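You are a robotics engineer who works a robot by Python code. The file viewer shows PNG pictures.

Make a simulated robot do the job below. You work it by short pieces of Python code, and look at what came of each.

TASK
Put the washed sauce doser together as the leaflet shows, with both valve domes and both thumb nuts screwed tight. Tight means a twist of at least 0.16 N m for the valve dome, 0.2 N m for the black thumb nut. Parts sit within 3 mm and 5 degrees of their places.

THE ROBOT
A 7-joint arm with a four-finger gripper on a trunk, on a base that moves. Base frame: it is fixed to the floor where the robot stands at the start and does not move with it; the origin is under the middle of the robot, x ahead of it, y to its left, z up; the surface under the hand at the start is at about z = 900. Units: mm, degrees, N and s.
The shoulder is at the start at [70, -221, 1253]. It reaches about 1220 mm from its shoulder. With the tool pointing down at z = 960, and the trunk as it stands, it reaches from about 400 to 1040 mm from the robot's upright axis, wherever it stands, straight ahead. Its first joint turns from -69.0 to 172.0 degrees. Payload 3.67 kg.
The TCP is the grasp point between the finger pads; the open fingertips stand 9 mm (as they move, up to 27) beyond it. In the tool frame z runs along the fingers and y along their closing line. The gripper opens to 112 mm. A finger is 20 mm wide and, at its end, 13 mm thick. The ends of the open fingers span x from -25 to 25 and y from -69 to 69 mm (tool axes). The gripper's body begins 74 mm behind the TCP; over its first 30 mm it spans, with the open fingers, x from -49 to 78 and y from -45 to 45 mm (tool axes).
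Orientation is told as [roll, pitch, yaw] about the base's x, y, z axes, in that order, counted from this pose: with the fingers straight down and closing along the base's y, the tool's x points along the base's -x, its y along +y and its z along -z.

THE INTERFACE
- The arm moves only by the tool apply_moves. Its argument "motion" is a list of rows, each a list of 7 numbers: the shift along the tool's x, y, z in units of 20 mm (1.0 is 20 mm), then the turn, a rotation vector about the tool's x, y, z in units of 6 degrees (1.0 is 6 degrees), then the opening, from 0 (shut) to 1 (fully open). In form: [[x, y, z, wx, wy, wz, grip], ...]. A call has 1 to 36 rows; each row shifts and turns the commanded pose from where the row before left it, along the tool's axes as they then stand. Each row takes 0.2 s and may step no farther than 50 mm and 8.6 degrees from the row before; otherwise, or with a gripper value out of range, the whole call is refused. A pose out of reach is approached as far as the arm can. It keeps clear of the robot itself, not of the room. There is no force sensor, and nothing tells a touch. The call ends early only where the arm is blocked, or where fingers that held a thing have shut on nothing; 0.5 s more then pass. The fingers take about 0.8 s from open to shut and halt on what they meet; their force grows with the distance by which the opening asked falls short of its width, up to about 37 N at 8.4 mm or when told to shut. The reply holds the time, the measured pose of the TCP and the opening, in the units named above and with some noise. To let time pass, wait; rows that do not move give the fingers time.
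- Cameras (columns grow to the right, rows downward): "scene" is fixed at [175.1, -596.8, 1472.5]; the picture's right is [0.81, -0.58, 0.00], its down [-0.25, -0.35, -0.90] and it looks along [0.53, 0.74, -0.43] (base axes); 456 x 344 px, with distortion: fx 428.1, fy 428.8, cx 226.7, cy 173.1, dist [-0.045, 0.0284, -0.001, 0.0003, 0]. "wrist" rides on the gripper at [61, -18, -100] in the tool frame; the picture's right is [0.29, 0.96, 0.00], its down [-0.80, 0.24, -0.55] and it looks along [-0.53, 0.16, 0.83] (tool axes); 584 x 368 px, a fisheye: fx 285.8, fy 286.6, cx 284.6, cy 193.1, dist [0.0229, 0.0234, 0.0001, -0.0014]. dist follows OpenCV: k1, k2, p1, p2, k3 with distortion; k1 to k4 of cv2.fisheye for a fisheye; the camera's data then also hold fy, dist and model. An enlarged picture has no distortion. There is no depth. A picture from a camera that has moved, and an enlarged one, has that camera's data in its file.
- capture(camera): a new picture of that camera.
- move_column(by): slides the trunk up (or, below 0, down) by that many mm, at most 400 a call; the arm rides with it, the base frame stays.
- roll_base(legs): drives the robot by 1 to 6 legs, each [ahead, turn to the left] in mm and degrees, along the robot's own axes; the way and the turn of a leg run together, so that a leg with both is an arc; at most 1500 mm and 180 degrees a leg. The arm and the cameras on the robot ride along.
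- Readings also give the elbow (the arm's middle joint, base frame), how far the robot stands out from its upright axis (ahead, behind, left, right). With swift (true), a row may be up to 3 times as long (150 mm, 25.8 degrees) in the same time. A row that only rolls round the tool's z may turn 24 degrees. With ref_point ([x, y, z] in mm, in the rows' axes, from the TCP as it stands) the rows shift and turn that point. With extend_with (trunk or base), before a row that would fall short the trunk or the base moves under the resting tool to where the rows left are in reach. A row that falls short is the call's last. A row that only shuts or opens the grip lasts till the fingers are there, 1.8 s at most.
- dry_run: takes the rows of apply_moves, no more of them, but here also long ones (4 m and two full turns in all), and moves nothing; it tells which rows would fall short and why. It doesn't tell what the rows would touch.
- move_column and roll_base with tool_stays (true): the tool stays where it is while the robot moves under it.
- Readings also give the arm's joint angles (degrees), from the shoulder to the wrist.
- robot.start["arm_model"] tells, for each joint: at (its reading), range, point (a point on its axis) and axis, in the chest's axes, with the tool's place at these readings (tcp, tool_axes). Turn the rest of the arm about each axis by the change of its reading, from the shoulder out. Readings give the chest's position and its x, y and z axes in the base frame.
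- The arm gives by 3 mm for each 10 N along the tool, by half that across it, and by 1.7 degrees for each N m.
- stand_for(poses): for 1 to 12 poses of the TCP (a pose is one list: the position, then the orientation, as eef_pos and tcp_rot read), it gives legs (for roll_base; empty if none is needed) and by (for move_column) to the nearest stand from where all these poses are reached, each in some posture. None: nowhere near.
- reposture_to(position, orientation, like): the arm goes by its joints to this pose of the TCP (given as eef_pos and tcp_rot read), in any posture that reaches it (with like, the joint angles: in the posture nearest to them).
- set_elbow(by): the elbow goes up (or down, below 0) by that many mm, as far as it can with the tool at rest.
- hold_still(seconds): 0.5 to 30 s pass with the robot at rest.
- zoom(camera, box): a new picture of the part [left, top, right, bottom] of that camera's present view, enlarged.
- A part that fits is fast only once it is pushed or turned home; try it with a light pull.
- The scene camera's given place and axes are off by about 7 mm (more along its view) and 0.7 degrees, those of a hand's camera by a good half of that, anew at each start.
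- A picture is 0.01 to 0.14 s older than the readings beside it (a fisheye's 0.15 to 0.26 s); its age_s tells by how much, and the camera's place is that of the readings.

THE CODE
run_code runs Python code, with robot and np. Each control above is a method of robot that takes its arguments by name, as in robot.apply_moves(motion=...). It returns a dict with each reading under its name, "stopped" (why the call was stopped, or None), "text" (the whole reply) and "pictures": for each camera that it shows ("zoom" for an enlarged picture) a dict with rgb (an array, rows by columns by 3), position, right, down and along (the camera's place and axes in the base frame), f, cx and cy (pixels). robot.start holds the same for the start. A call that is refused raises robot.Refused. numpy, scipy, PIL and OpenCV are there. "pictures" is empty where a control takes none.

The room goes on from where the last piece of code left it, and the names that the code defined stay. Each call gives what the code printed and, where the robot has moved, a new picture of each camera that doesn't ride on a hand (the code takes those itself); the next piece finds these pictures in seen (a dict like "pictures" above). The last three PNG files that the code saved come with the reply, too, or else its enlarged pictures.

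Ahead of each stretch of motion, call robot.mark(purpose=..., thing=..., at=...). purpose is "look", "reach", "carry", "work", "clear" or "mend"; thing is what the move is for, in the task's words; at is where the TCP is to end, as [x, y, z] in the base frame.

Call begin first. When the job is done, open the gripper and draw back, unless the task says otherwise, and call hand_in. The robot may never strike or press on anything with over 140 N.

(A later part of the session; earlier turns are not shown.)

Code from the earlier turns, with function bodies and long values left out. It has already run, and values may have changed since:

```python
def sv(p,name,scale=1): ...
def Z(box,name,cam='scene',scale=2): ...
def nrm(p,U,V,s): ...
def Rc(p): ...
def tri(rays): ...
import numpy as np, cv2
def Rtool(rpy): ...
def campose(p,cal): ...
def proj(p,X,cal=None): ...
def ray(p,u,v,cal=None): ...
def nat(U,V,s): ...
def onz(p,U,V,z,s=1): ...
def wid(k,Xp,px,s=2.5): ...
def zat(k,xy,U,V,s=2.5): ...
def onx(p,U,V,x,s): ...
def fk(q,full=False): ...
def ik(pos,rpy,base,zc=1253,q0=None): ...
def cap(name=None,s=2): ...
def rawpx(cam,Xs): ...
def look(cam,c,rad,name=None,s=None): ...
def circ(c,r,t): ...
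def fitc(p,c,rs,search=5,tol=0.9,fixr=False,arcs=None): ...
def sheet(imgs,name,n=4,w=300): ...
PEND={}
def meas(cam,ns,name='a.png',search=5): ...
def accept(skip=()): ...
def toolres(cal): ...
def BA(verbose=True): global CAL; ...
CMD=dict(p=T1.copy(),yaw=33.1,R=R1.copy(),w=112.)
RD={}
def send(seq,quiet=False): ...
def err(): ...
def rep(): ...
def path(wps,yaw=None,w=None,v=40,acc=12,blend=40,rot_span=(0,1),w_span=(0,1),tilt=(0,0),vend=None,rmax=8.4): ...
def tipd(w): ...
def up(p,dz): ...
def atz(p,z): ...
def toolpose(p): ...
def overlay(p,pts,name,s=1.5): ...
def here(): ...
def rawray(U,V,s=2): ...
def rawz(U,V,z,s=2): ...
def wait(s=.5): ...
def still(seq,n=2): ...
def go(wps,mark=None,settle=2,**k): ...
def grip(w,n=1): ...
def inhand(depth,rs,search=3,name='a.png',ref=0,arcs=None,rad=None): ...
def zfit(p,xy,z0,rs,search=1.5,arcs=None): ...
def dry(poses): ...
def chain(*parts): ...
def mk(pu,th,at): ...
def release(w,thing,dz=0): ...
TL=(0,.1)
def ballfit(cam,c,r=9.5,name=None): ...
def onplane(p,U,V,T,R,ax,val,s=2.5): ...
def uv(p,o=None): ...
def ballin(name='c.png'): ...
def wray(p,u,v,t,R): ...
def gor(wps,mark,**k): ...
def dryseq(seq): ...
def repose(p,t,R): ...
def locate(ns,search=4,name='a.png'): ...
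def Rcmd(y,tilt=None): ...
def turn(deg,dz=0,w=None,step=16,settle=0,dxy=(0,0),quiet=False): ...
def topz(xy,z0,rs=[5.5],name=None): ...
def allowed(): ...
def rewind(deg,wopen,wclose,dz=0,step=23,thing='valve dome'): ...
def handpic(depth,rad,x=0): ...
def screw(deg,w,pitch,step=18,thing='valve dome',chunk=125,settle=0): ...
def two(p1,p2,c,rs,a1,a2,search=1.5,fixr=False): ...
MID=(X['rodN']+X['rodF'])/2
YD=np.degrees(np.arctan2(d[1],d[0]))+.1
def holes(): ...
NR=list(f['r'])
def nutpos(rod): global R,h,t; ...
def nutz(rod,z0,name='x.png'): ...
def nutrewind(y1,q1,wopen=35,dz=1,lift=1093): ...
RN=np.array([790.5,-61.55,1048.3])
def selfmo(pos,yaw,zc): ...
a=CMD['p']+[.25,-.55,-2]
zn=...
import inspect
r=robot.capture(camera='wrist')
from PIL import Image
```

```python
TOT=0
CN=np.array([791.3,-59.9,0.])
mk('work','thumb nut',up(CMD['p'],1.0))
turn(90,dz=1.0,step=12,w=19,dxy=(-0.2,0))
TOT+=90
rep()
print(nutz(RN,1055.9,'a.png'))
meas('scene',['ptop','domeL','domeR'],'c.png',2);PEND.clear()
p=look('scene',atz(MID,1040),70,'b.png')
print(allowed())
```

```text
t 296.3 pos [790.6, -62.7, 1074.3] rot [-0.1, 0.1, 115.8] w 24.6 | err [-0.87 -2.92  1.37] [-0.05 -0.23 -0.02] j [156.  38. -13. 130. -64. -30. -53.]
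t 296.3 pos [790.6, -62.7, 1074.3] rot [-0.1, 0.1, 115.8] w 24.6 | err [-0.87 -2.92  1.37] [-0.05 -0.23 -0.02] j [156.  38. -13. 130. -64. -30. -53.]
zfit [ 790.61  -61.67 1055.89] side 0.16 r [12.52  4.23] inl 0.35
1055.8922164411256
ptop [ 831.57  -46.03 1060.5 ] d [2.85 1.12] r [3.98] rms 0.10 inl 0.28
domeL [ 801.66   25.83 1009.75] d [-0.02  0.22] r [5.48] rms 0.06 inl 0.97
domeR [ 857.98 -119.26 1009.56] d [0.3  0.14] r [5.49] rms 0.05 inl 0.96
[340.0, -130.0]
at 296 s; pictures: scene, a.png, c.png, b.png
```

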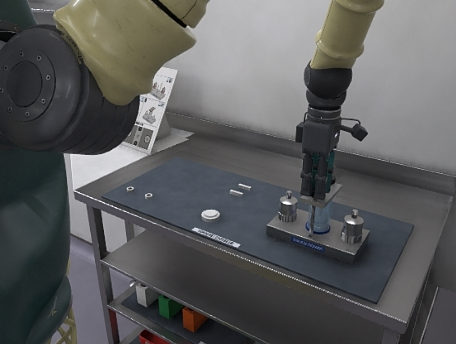

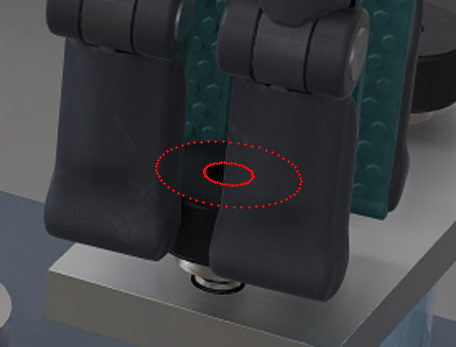

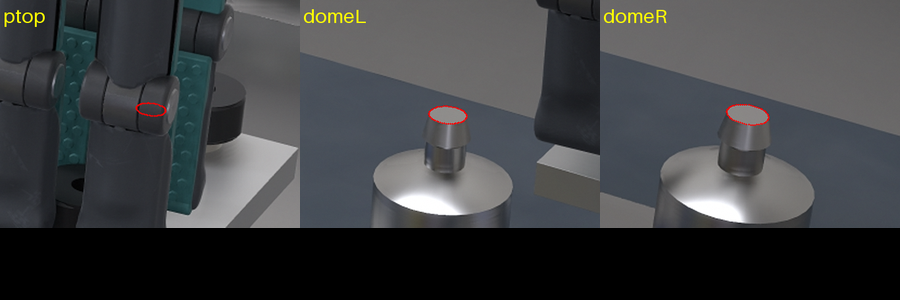

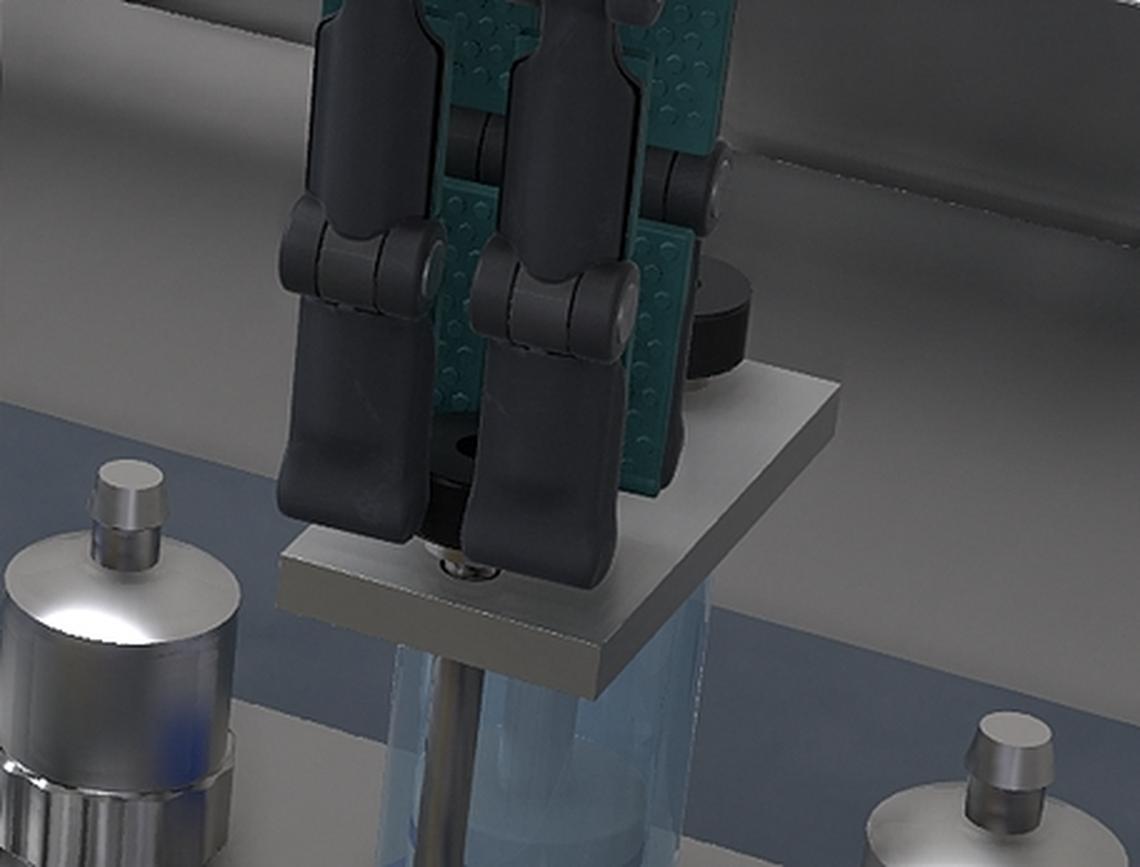

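```python
screw(285,19,1.25,thing='thumb nut');TOT+=285
print(TOT,nutz(RN,1056.18-TOT/360*1.25,'a.png'),1056.18-TOT/360*1.25)
meas('scene',['domeL','domeR'],'x.png',2);PEND.clear()
p=look('scene',atz(MID,1040),70,'b.png')
print(allowed())
r=robot.capture(camera='wrist')
Image.fromarray(r['pictures']['wrist']['rgb']).resize((1168,736)).save('c.png')
```

```text
t 300.3 pos [791.2, -60.9, 1073.0] rot [0.0, 0.0, -169.2] w 24.6 | err [-0.27 -1.12  1.06] [-0.   -0.1  -0.02] j [139.  -2. -33. 130.  59. -27. 122.]
zfit [ 790.64  -61.71 1054.9 ] side 0.21 r [12.7   4.26] inl 0.41
375 1054.8967232554874 1054.8779166666668
domeL [ 801.66   25.85 1009.75] d [-0.03  0.24] r [5.48] rms 0.06 inl 0.97
domeR [ 857.97 -119.23 1009.56] d [0.28 0.16] r [5.5] rms 0.05 inl 0.97
[60.0, -360.0]
at 300 s; pictures: scene, x.png, b.png, c.png
```

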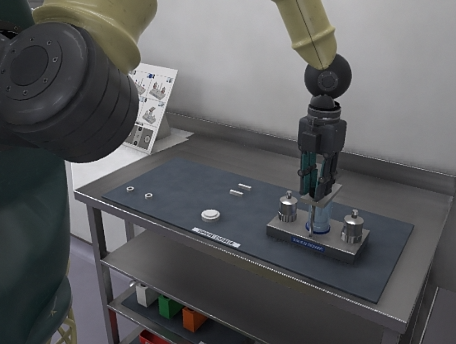

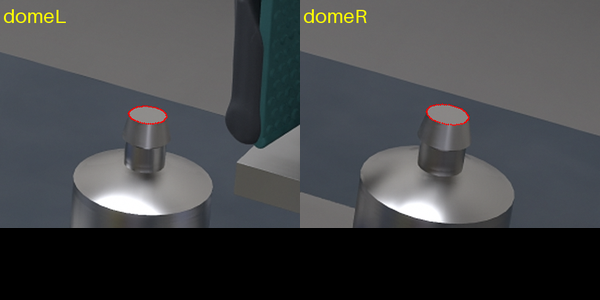

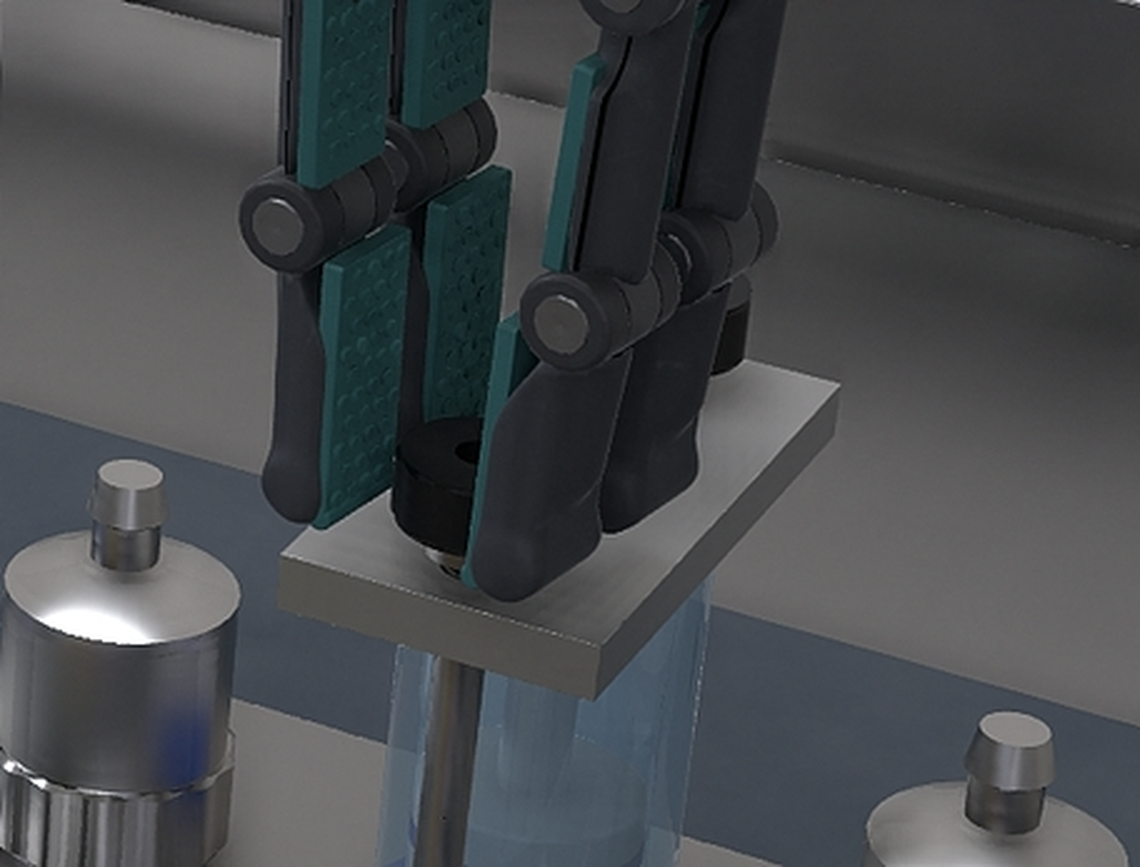

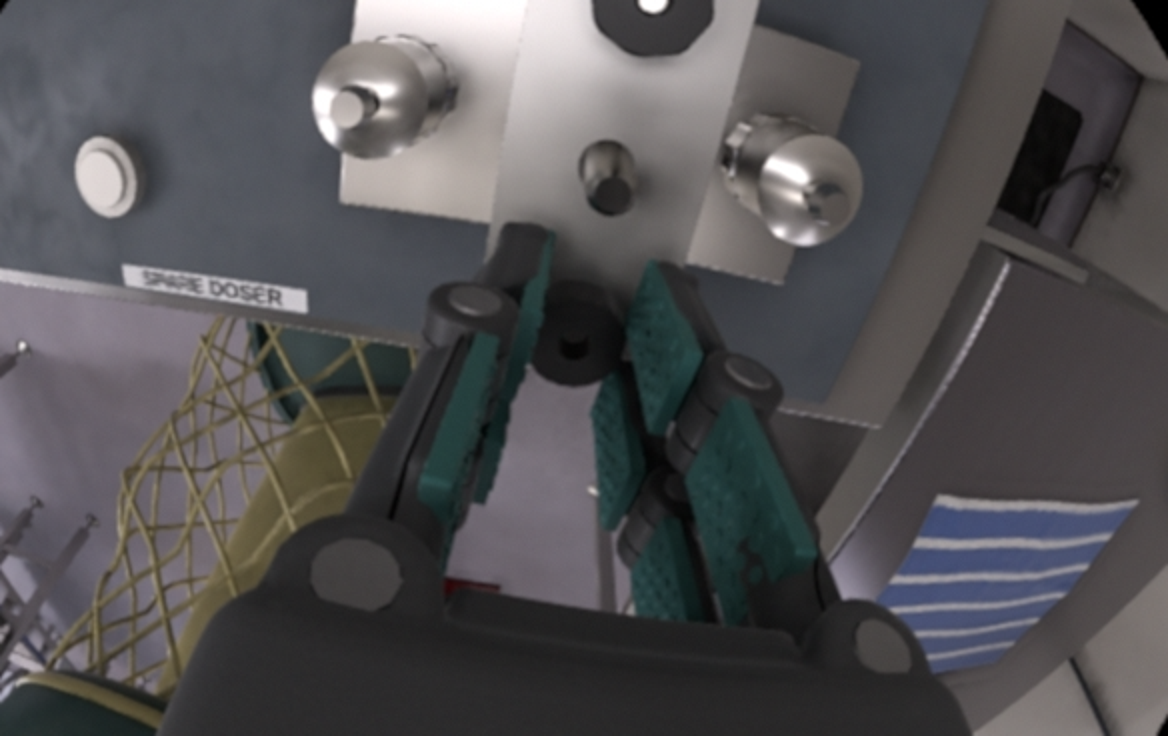

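```python
zn=1054.9
CN=np.array([791.4,-59.85,0.])
nutrewind(YD+185, atz(CN,zn+17.8), dz=1.0)
print(allowed())
print(nutz(RN,zn,'a.png'))
p=look('scene',atz(MID,1040),70,'b.png')
print(inhand(17.8,NR,'c.png',rad=18))
```

```text
t 305.5 pos [791.0, -61.0, 1071.5] rot [0.2, -0.2, -154.6] w 34.6 | err [-0.4  -1.15 -1.2 ] [-0.27 -0.01 -0.42] j [ 160.   54.   -6.  129.  -78.  -48. -133.]
[360.0, -40.0]
zfit [ 790.63  -61.7  1054.9 ] side 0.2 r [12.67  4.24] inl 0.86
1054.9006275560962
Traceback (most recent call last):
  File "code106", line 7, in <module>
    print(inhand(17.8,NR,'c.png',rad=18))
          ~~~~~~^^^^^^^^^^^^^^^^^^^^^^^^
  File "code26", line 6, in inhand
    f=fitc(p,c,rs,search,arcs=arcs);o,_=campose(p,CAL);c1=f['c'];c2=o+(c1-o)*rs[ref]/f['r'][ref]
TypeError: '>' not supported between instances of 'str' and 'int'
at 306 s; pictures: scene, a.png, b.png
```

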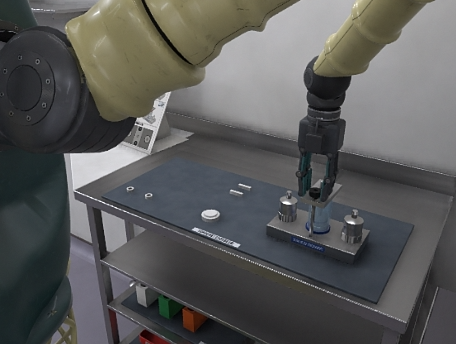

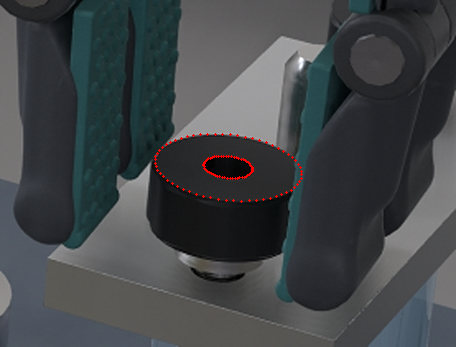

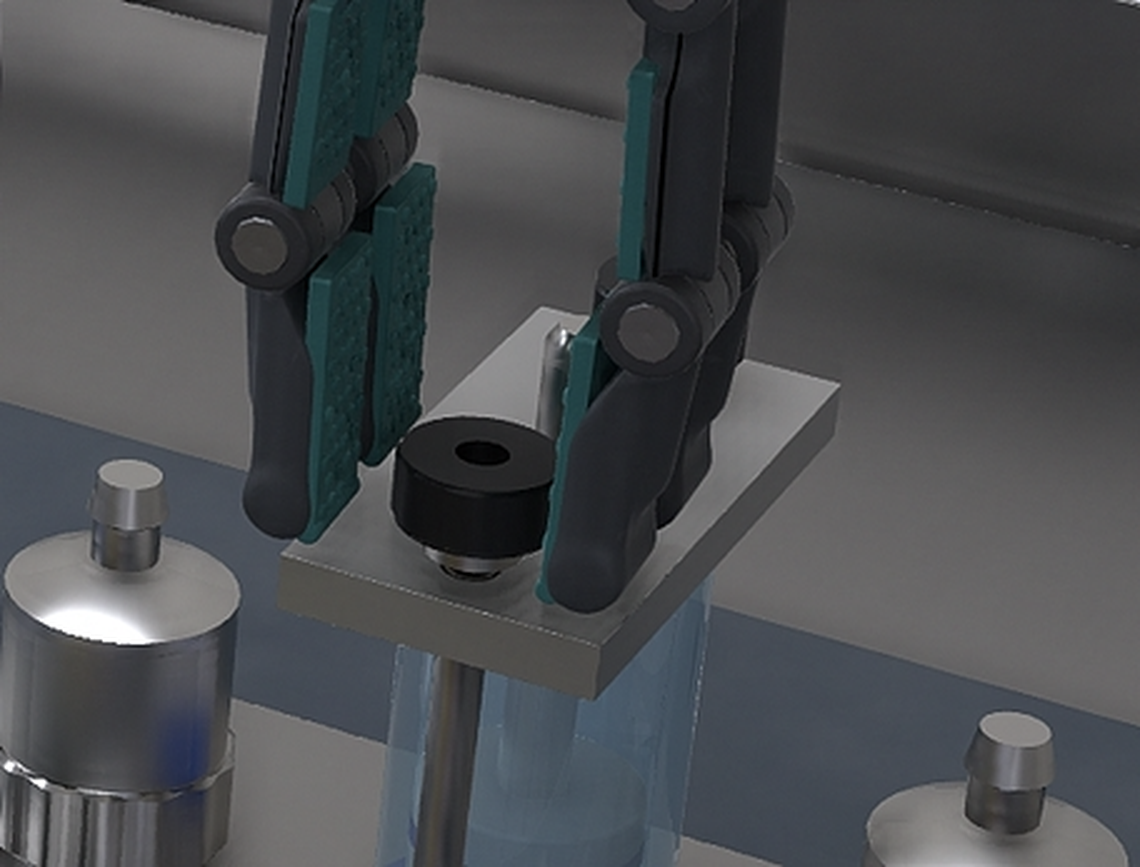

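```python
print(inhand(16.8,NR,name='c.png',rad=18))
```

```text
in hand: at given depth [-0.25 -0.1  16.8 ] r [12.66  4.31] inl 0.70 | by size [-0.55 -0.01 17.32]
[-0.55 -0.01 17.32]
at 306 s; pictures: c.png
```

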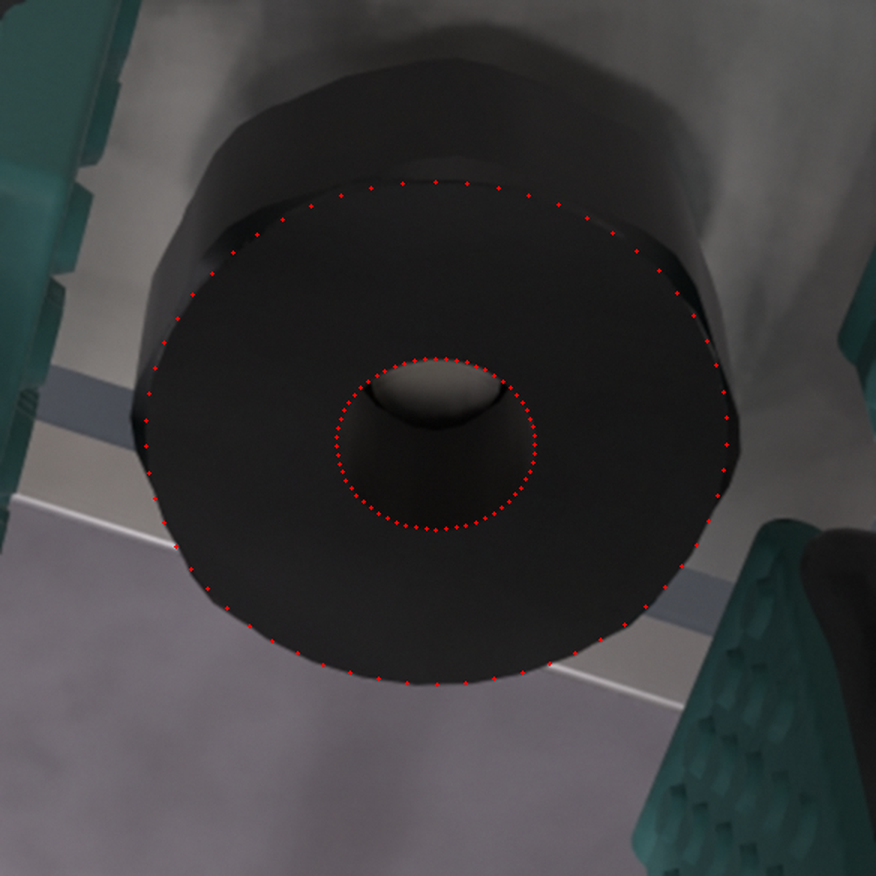

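```python
screw(375,19,1.25,thing='thumb nut');TOT+=375
zp=1056.18-TOT/360*1.25
zn=nutz(RN,zp,'a.png');print(TOT,zn,zp)
if abs(zn-zp)<0.25 and abs(err()[1][2])<0.7:
    nutrewind(YD+185, atz(CN,zn+17.8), dz=.5)
    print(allowed())
    print(nutz(RN,zn,'a.png'))
    print(inhand(16.8,NR,name='c.png',rad=18))
p=look('scene',atz(MID,1040),70,'b.png')
```

```text
t 311.2 pos [791.6, -61.1, 1071.7] rot [-0.1, 0.3, -169.7] w 24.7 | err [ 0.2  -1.25  0.3 ] [ 0.15 -0.38 -0.52] j [140.   1. -31. 130.  54. -24. 126.]
zfit [ 790.63  -61.7  1053.56] side 0.19 r [12.77  4.26] inl 0.35
750 1053.5586525715503 1053.5758333333333
t 316.2 pos [791.7, -60.7, 1071.7] rot [0.0, -0.2, -154.1] w 34.8 | err [ 0.3  -0.85  0.34] [-0.09  0.08  0.08] j [ 160.   56.   -5.  129.  -79.  -50. -133.]
[360.0, -40.0]
zfit [ 790.61  -61.68 1053.58] side 0.17 r [12.69  4.25] inl 0.84
1053.5809197238557
in hand: at given depth [ 1.51 -0.23 16.79] r [12.46  4.24] inl 0.56 | by size [ 0.12  0.2  19.33]
[ 0.12  0.2  19.33]
at 316 s; pictures: scene, a.png, c.png, b.png
```

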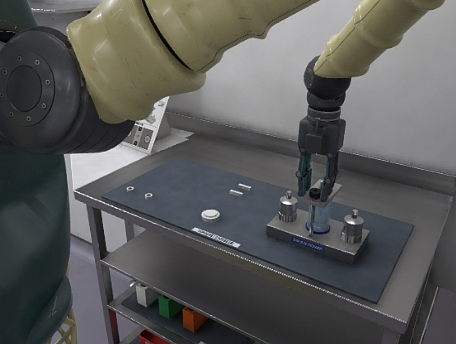

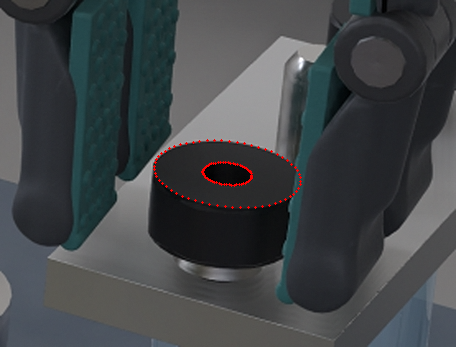

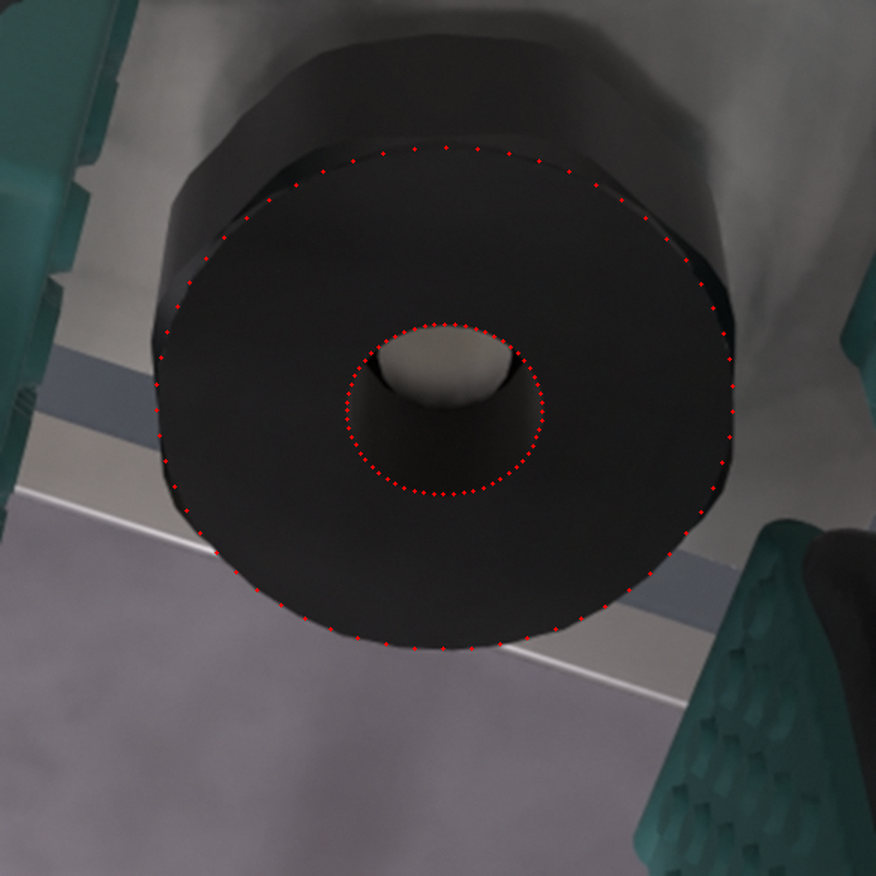

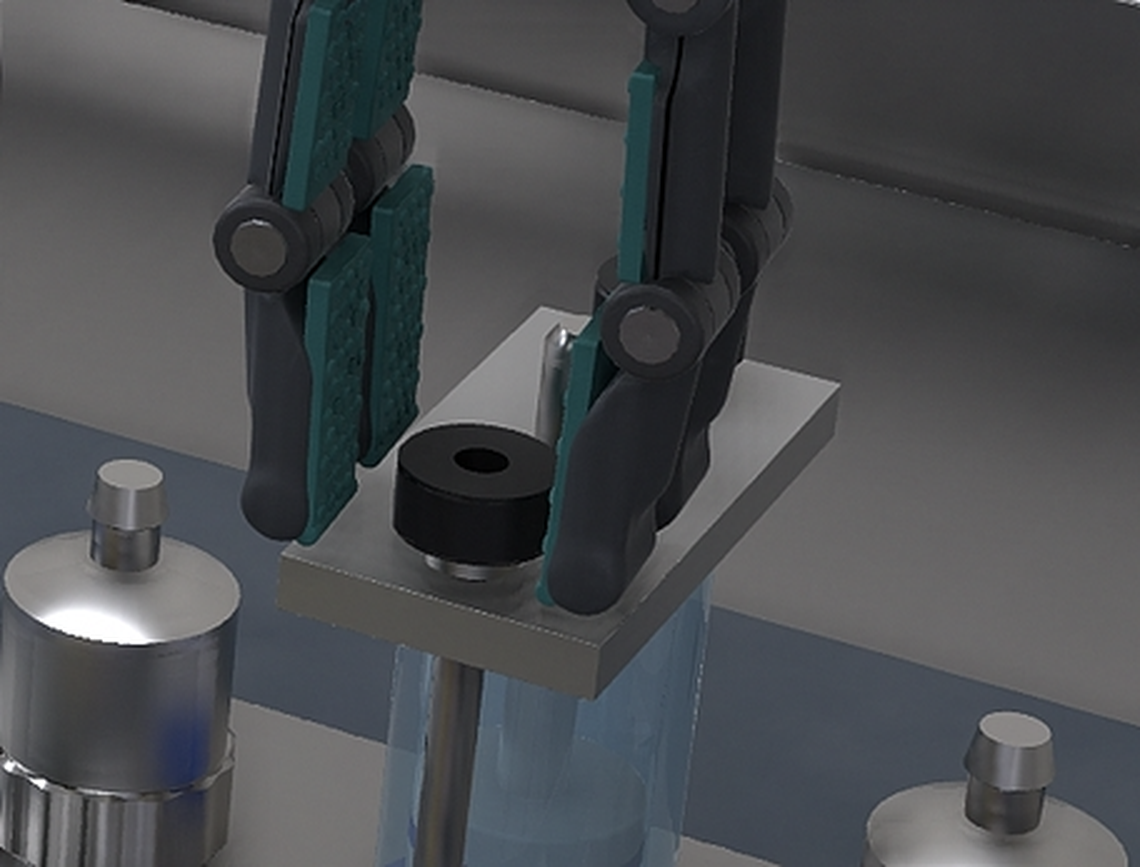

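```python
screw(375,19,1.25,thing='thumb nut');TOT+=375
zp=1056.18-TOT/360*1.25
zn=nutz(RN,zp,'a.png');print(TOT,zn,zp)
if abs(zn-zp)<0.25 and abs(err()[1][2])<0.7:
    nutrewind(YD+175, atz(CN,zn+16.8), dz=.5)
    print(allowed())
    print(nutz(RN,zn,'a.png'))
    print(inhand(17,NR,name='c.png',rad=18))
p=look('scene',atz(MID,1040),70,'b.png')
```

```text
t 322.3 pos [791.6, -62.2, 1069.4] rot [-0.1, -0.2, -169.3] w 24.3 | err [ 0.2  -2.35 -0.66] [ 0.06  0.12 -0.12] j [142.   4. -29. 129.  44. -21. 134.]
zfit [ 790.78  -61.88 1052.3 ] side 0.43 r [13.05  4.49] inl 0.34
1125 1052.3005447942544 1052.27375
t 327.5 pos [791.5, -62.7, 1068.9] rot [0.1, -0.2, -164.3] w 34.5 | err [ 0.1  -2.85 -0.2 ] [-0.15  0.07 -0.12] j [ 160.   58.   -5.  129.  -80.  -51. -122.]
[360.0, -50.0]
zfit [ 790.57  -61.63 1052.31] side 0.1 r [12.72  4.26] inl 0.80
1052.312035784241
in hand: at given depth [ 0.41  0.11 17.  ] r [12.74  4.33] inl 0.57 | by size [ 0.54  0.07 16.77]
[ 0.54  0.07 16.77]
at 328 s; pictures: scene, a.png, c.png, b.png
```

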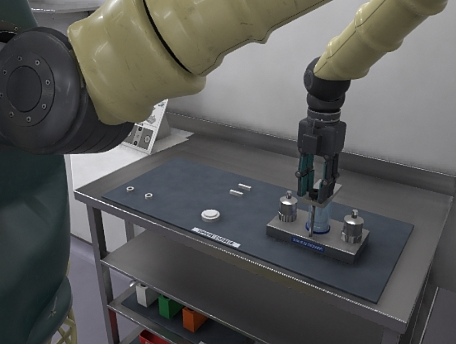

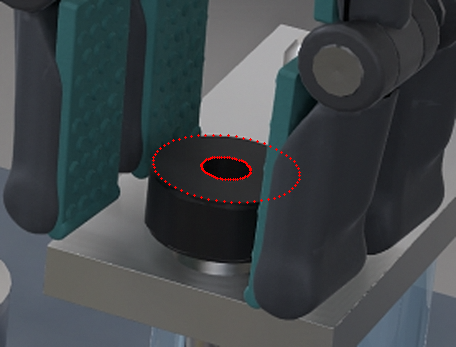

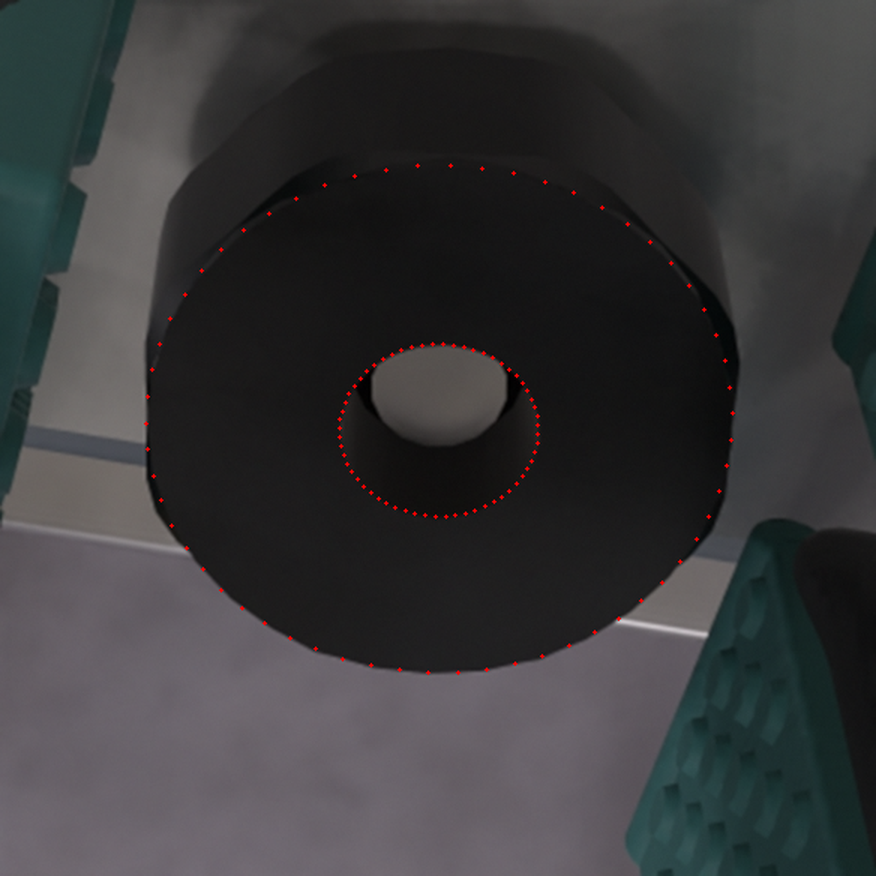

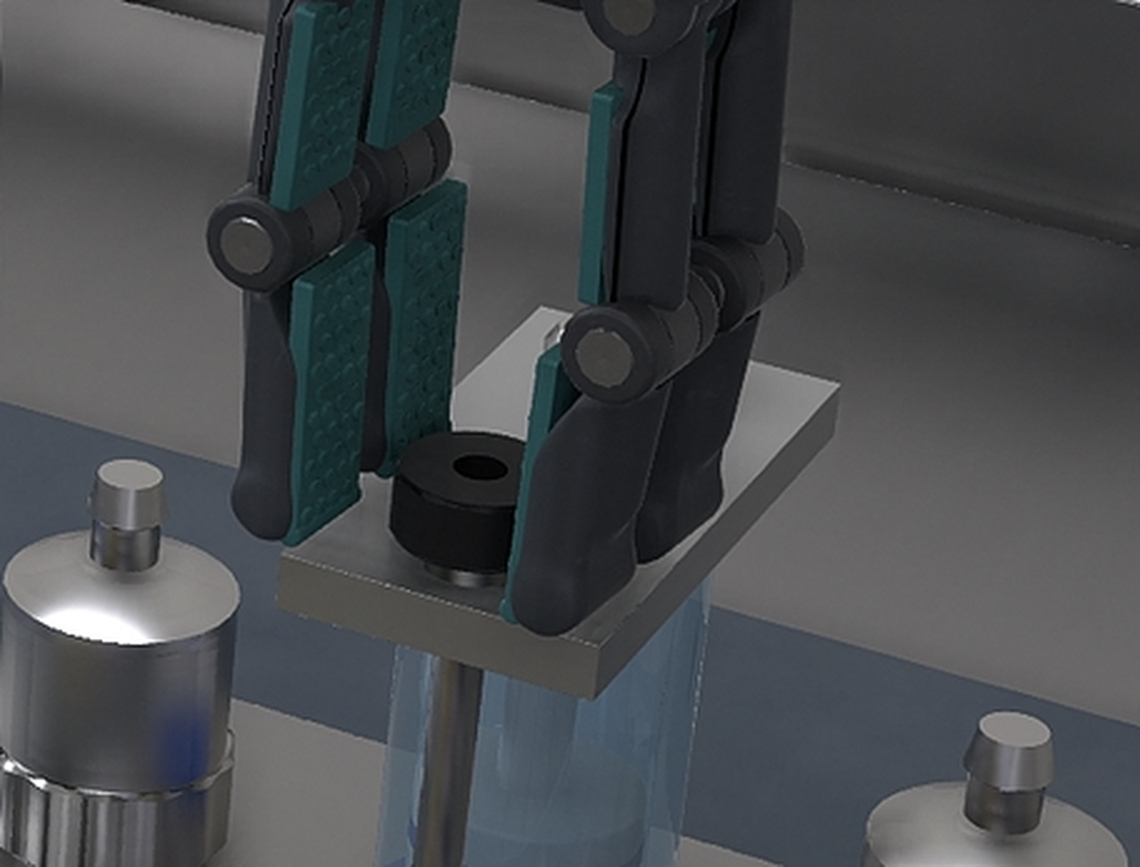

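```python
screw(310,16,1.25,thing='thumb nut');TOT+=310
zp=1056.18-TOT/360*1.25
print(TOT,nutz(RN,zp,'a.png'),zp, allowed())
H0=handpic(20,17)
print(type(H0))
p=look('scene',atz(MID,1040),70,'b.png')
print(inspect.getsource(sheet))
print(inhand(17,NR,name='c.png',rad=18))
```

```text
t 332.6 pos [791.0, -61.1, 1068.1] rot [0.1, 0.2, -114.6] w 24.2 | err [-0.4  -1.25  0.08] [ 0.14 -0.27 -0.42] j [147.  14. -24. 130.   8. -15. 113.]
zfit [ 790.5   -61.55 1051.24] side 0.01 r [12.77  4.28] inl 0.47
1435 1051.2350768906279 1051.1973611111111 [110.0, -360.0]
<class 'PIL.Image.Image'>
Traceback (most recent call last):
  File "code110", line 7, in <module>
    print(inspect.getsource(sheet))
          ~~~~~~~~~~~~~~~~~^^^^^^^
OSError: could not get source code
at 333 s; pictures: scene, a.png, b.png
```

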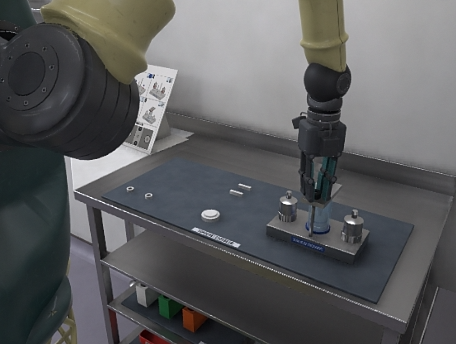

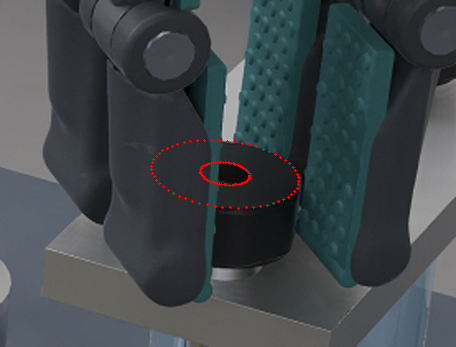

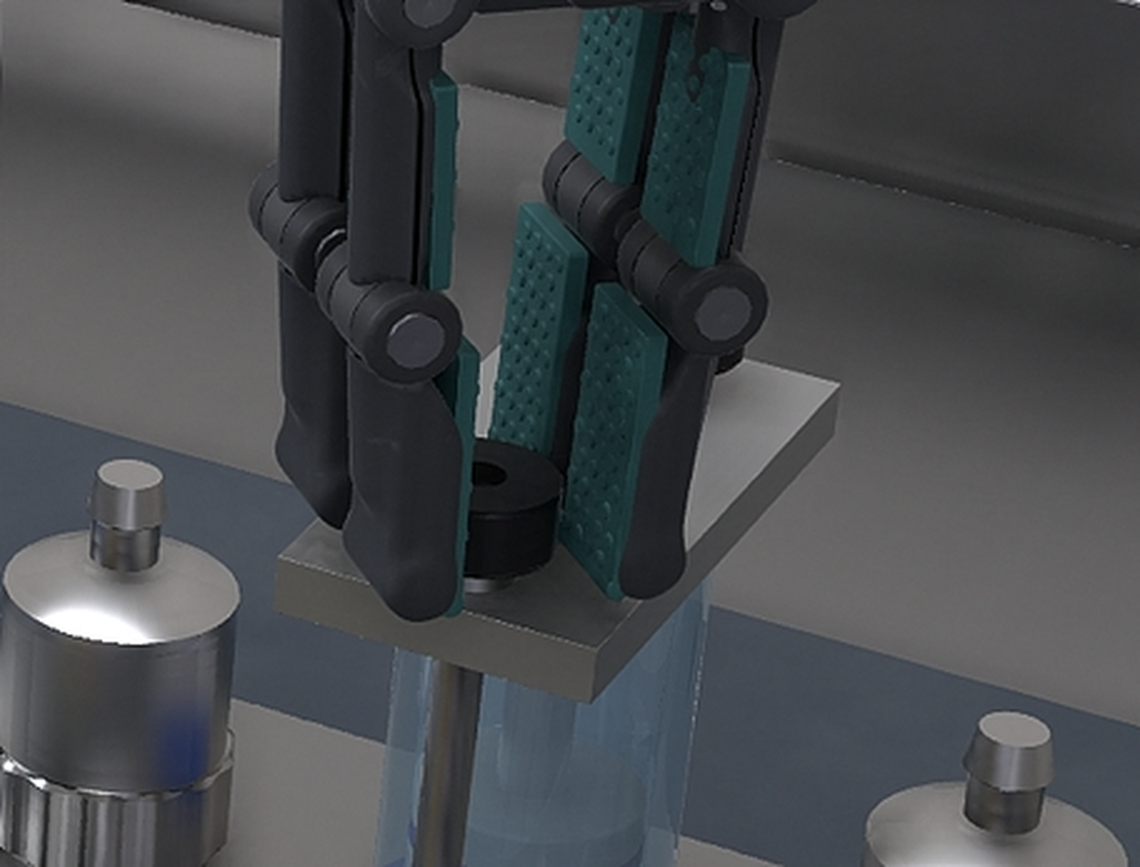

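```python
HP=[H0]
mk('work','thumb nut',CMD['p'])
for i in range(3):
    turn(12,step=12,quiet=True);TOT+=12
    e=err();HP.append(handpic(20,17))
    print(TOT,'yaw',round(CMD['yaw']-YD,1),'lag',e[1].round(2),e[0].round(2),'w',RD['grip_width'],RD.get('stopped'))
    meas('scene',['domeL','domeR'],'x.png',2);PEND.clear()
    if e[1][2]>0.5: break
print(nutz(RN,1051.1,'a.png'))
W=sum(h.width for h in HP);im=Image.new('RGB',(W,HP[0].height));x=0
for h in HP: im.paste(h,(x,0));x+=h.width
im.save('c.png')
p=look('scene',atz(MID,1040),70,'b.png')
```

```text
1447 yaw -147.0 lag [ 0.02 -0.24  0.18] [-0.4  -1.15 -0.02] w 24.2 None
domeL [ 801.59   25.93 1009.75] d [-0.09  0.32] r [5.47] rms 0.07 inl 0.97
domeR [ 857.85 -119.16 1009.56] d [0.16 0.24] r [5.5] rms 0.05 inl 0.97
1459 yaw -159.0 lag [-0.01 -0.24  0.58] [-0.4  -1.15 -0.02] w 24.2 None
domeL [ 801.59   25.93 1009.75] d [-0.09  0.33] r [5.47] rms 0.07 inl 0.97
domeR [ 857.84 -119.16 1009.56] d [0.16 0.24] r [5.5] rms 0.05 inl 0.97
zfit [ 790.54  -61.59 1051.17] side 0.06 r [12.68  4.26] inl 0.82
1051.1658522063794
at 334 s; pictures: scene, a.png, c.png, b.png
```

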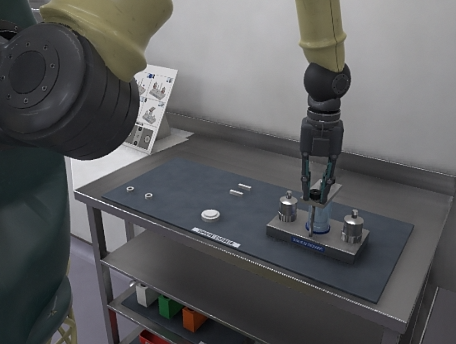

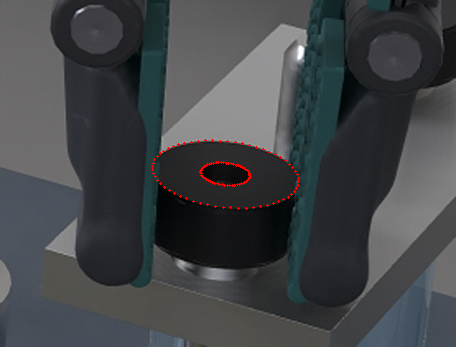

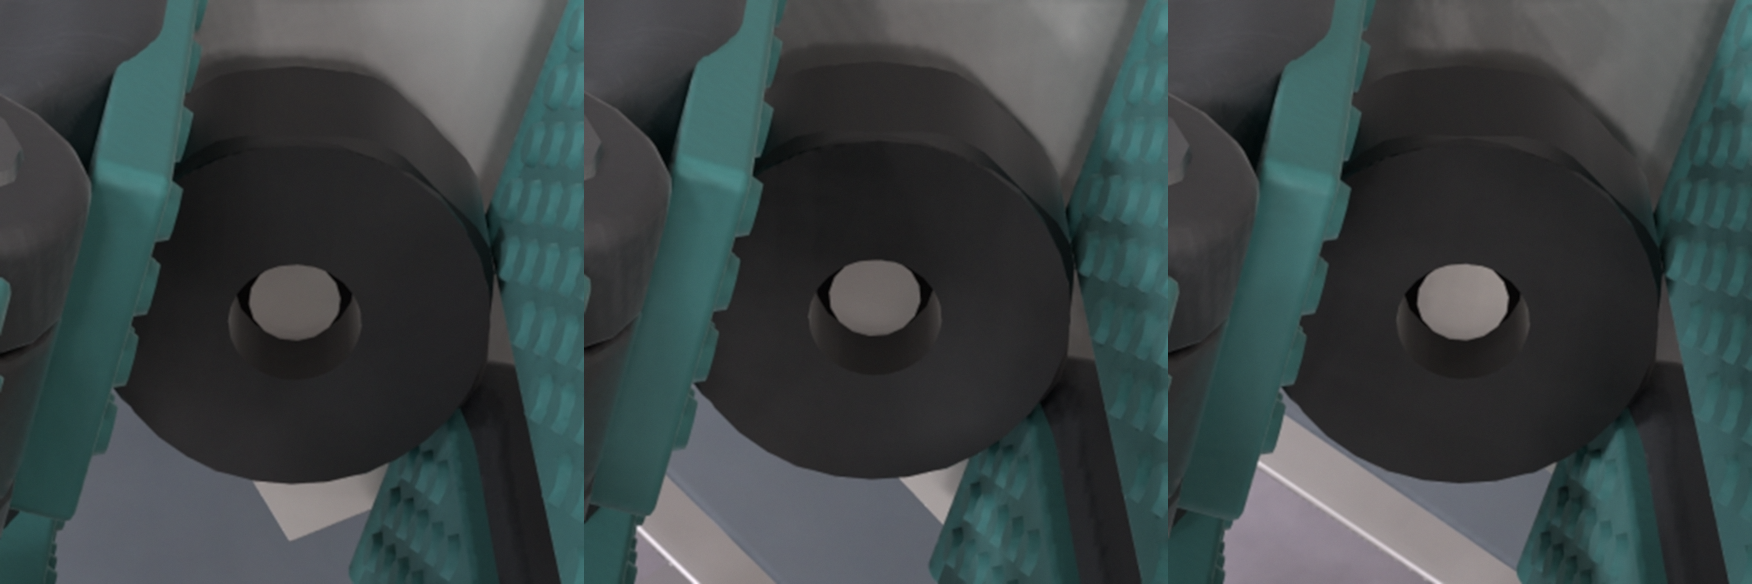

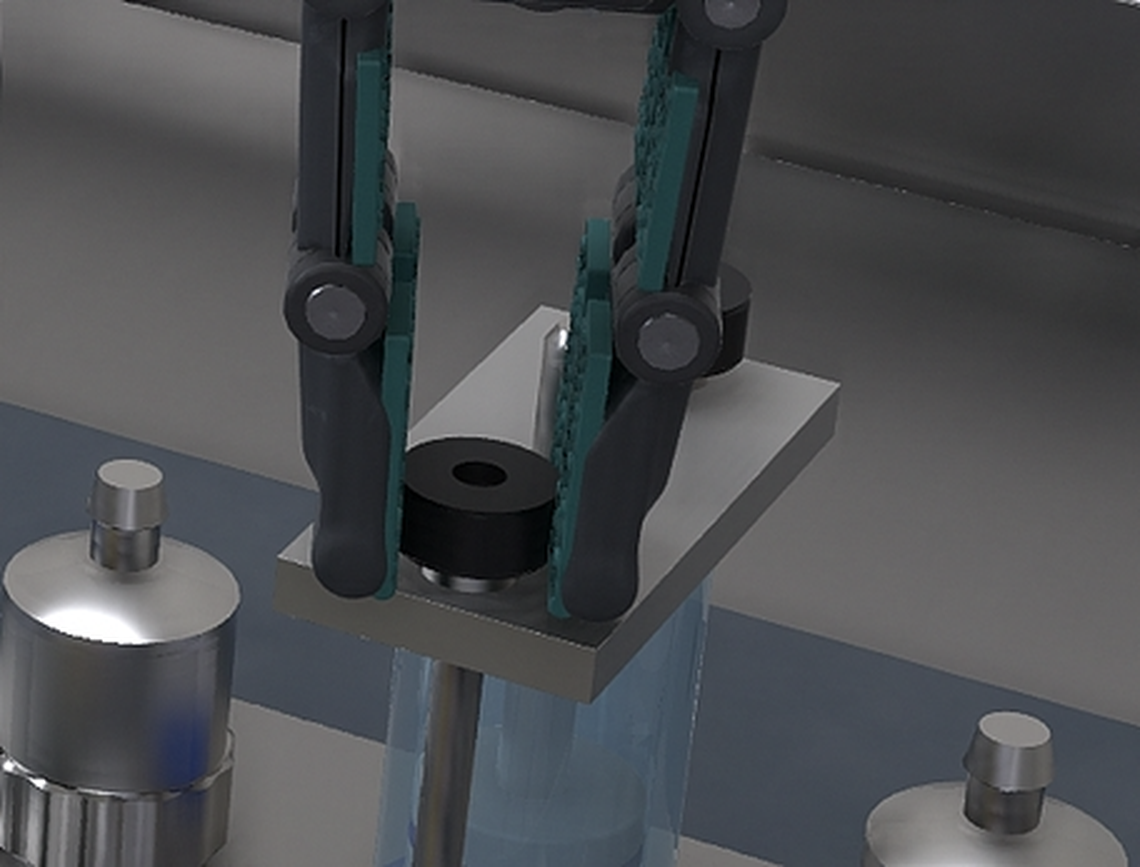

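```python
mk('work','thumb nut',CMD['p'])
turn(6,step=12,quiet=True);TOT+=6
e=err();HP.append(handpic(20,17))
print(TOT,'yaw',round(CMD['yaw']-YD,1),'lag',e[1].round(2),e[0].round(2),'w',RD['grip_width'],RD.get('stopped'))
meas('scene',['domeL','domeR'],'x.png',2);PEND.clear()
print(nutz(RN,1051.1,'a.png'))
hs=[HP[0],HP[-2],HP[-1]]
W=sum(h.width for h in hs);im=Image.new('RGB',(W,HP[0].height));x=0
for h in hs: im.paste(h,(x,0));x+=h.width
im.save('c.png')
p=look('scene',atz(MID,1040),70,'b.png')
```

```text
1465 yaw -165.0 lag [-0.02 -0.24  0.48] [-0.4  -1.15 -0.02] w 24.2 None
domeL [ 801.59   25.93 1009.75] d [-0.09  0.32] r [5.47] rms 0.07 inl 0.97
domeR [ 857.85 -119.16 1009.56] d [0.16 0.24] r [5.5] rms 0.05 inl 0.97
zfit [ 790.53  -61.58 1051.15] side 0.04 r [12.7   4.24] inl 0.82
1051.153962844176
at 334 s; pictures: scene, a.png, c.png, b.png
```

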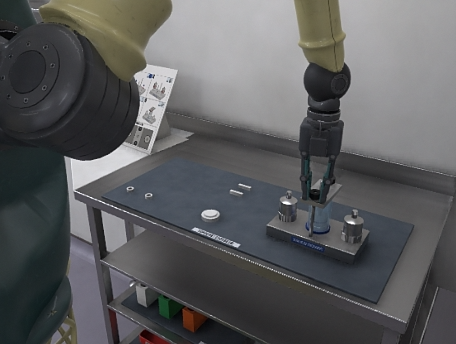

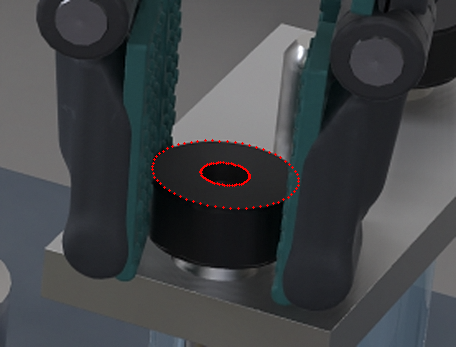

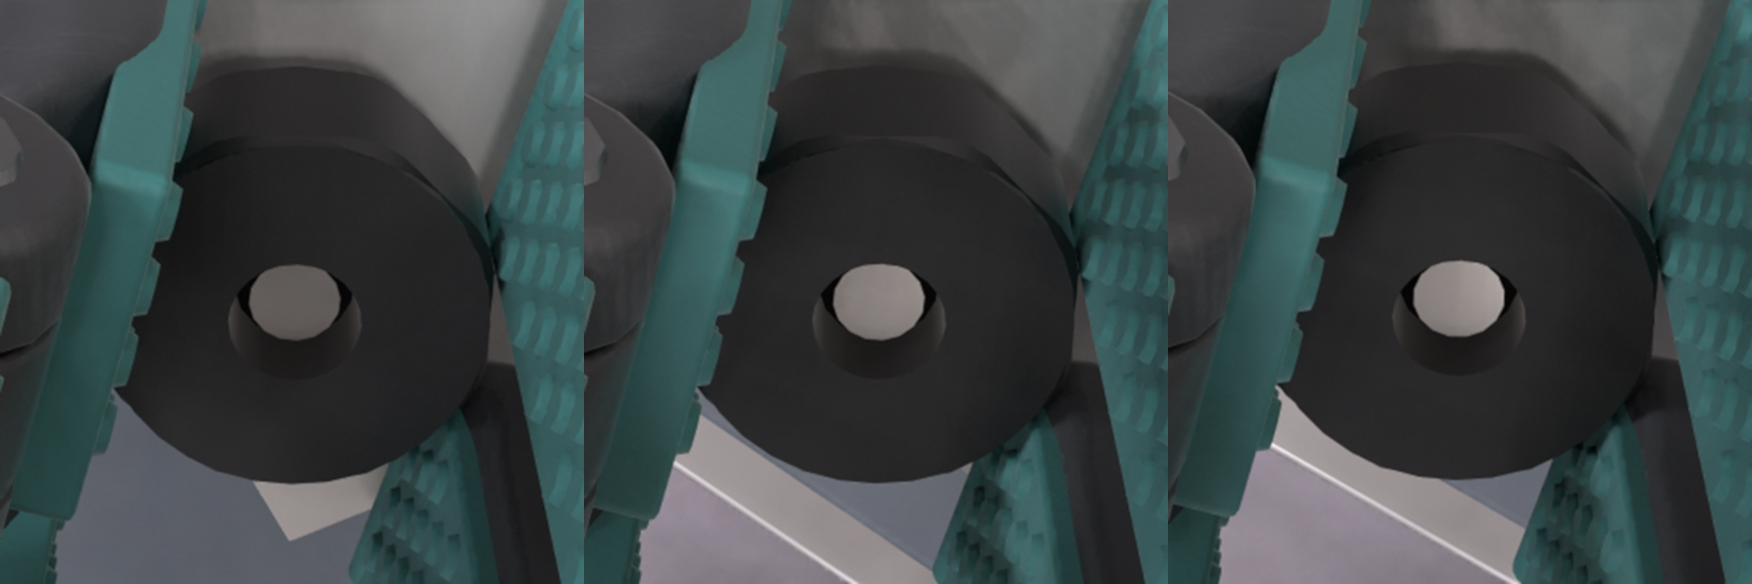

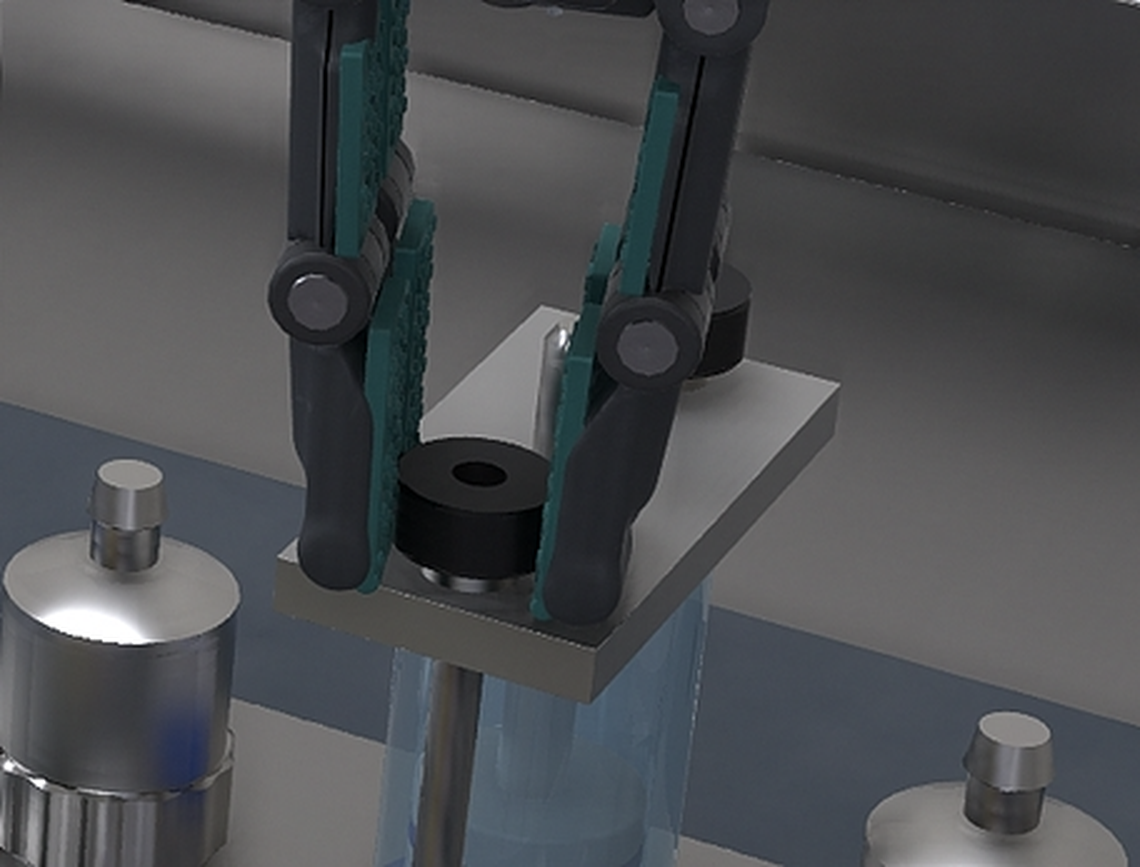

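```python
mk('work','thumb nut',CMD['p'])
turn(12,step=12,quiet=True);TOT+=12
e=err();HP.append(handpic(20,17))
print(TOT,'yaw',round(CMD['yaw']-YD,1),'lag',e[1].round(2),e[0].round(2),'w',RD['grip_width'],RD.get('stopped'))
meas('scene',['domeL','domeR'],'x.png',2);PEND.clear()
print(nutz(RN,1051.1,'a.png'))
hs=[HP[0],HP[-2],HP[-1]]
W=sum(h.width for h in hs);im=Image.new('RGB',(W,HP[0].height));x=0
for h in hs: im.paste(h,(x,0));x+=h.width
im.save('c.png')
p=look('scene',atz(MID,1040),70,'b.png')
```

```text
1477 yaw -177.0 lag [-0.09 -0.14  1.08] [-0.3  -1.05 -0.02] w 24.2 None
domeL [ 801.59   25.94 1009.75] d [-0.09  0.33] r [5.48] rms 0.06 inl 0.97
domeR [ 857.85 -119.15 1009.56] d [0.16 0.24] r [5.49] rms 0.05 inl 0.97
zfit [ 790.53  -61.59 1051.15] side 0.05 r [12.73  4.24] inl 0.74
1051.1531337290744
at 335 s; pictures: scene, a.png, c.png, b.png
```

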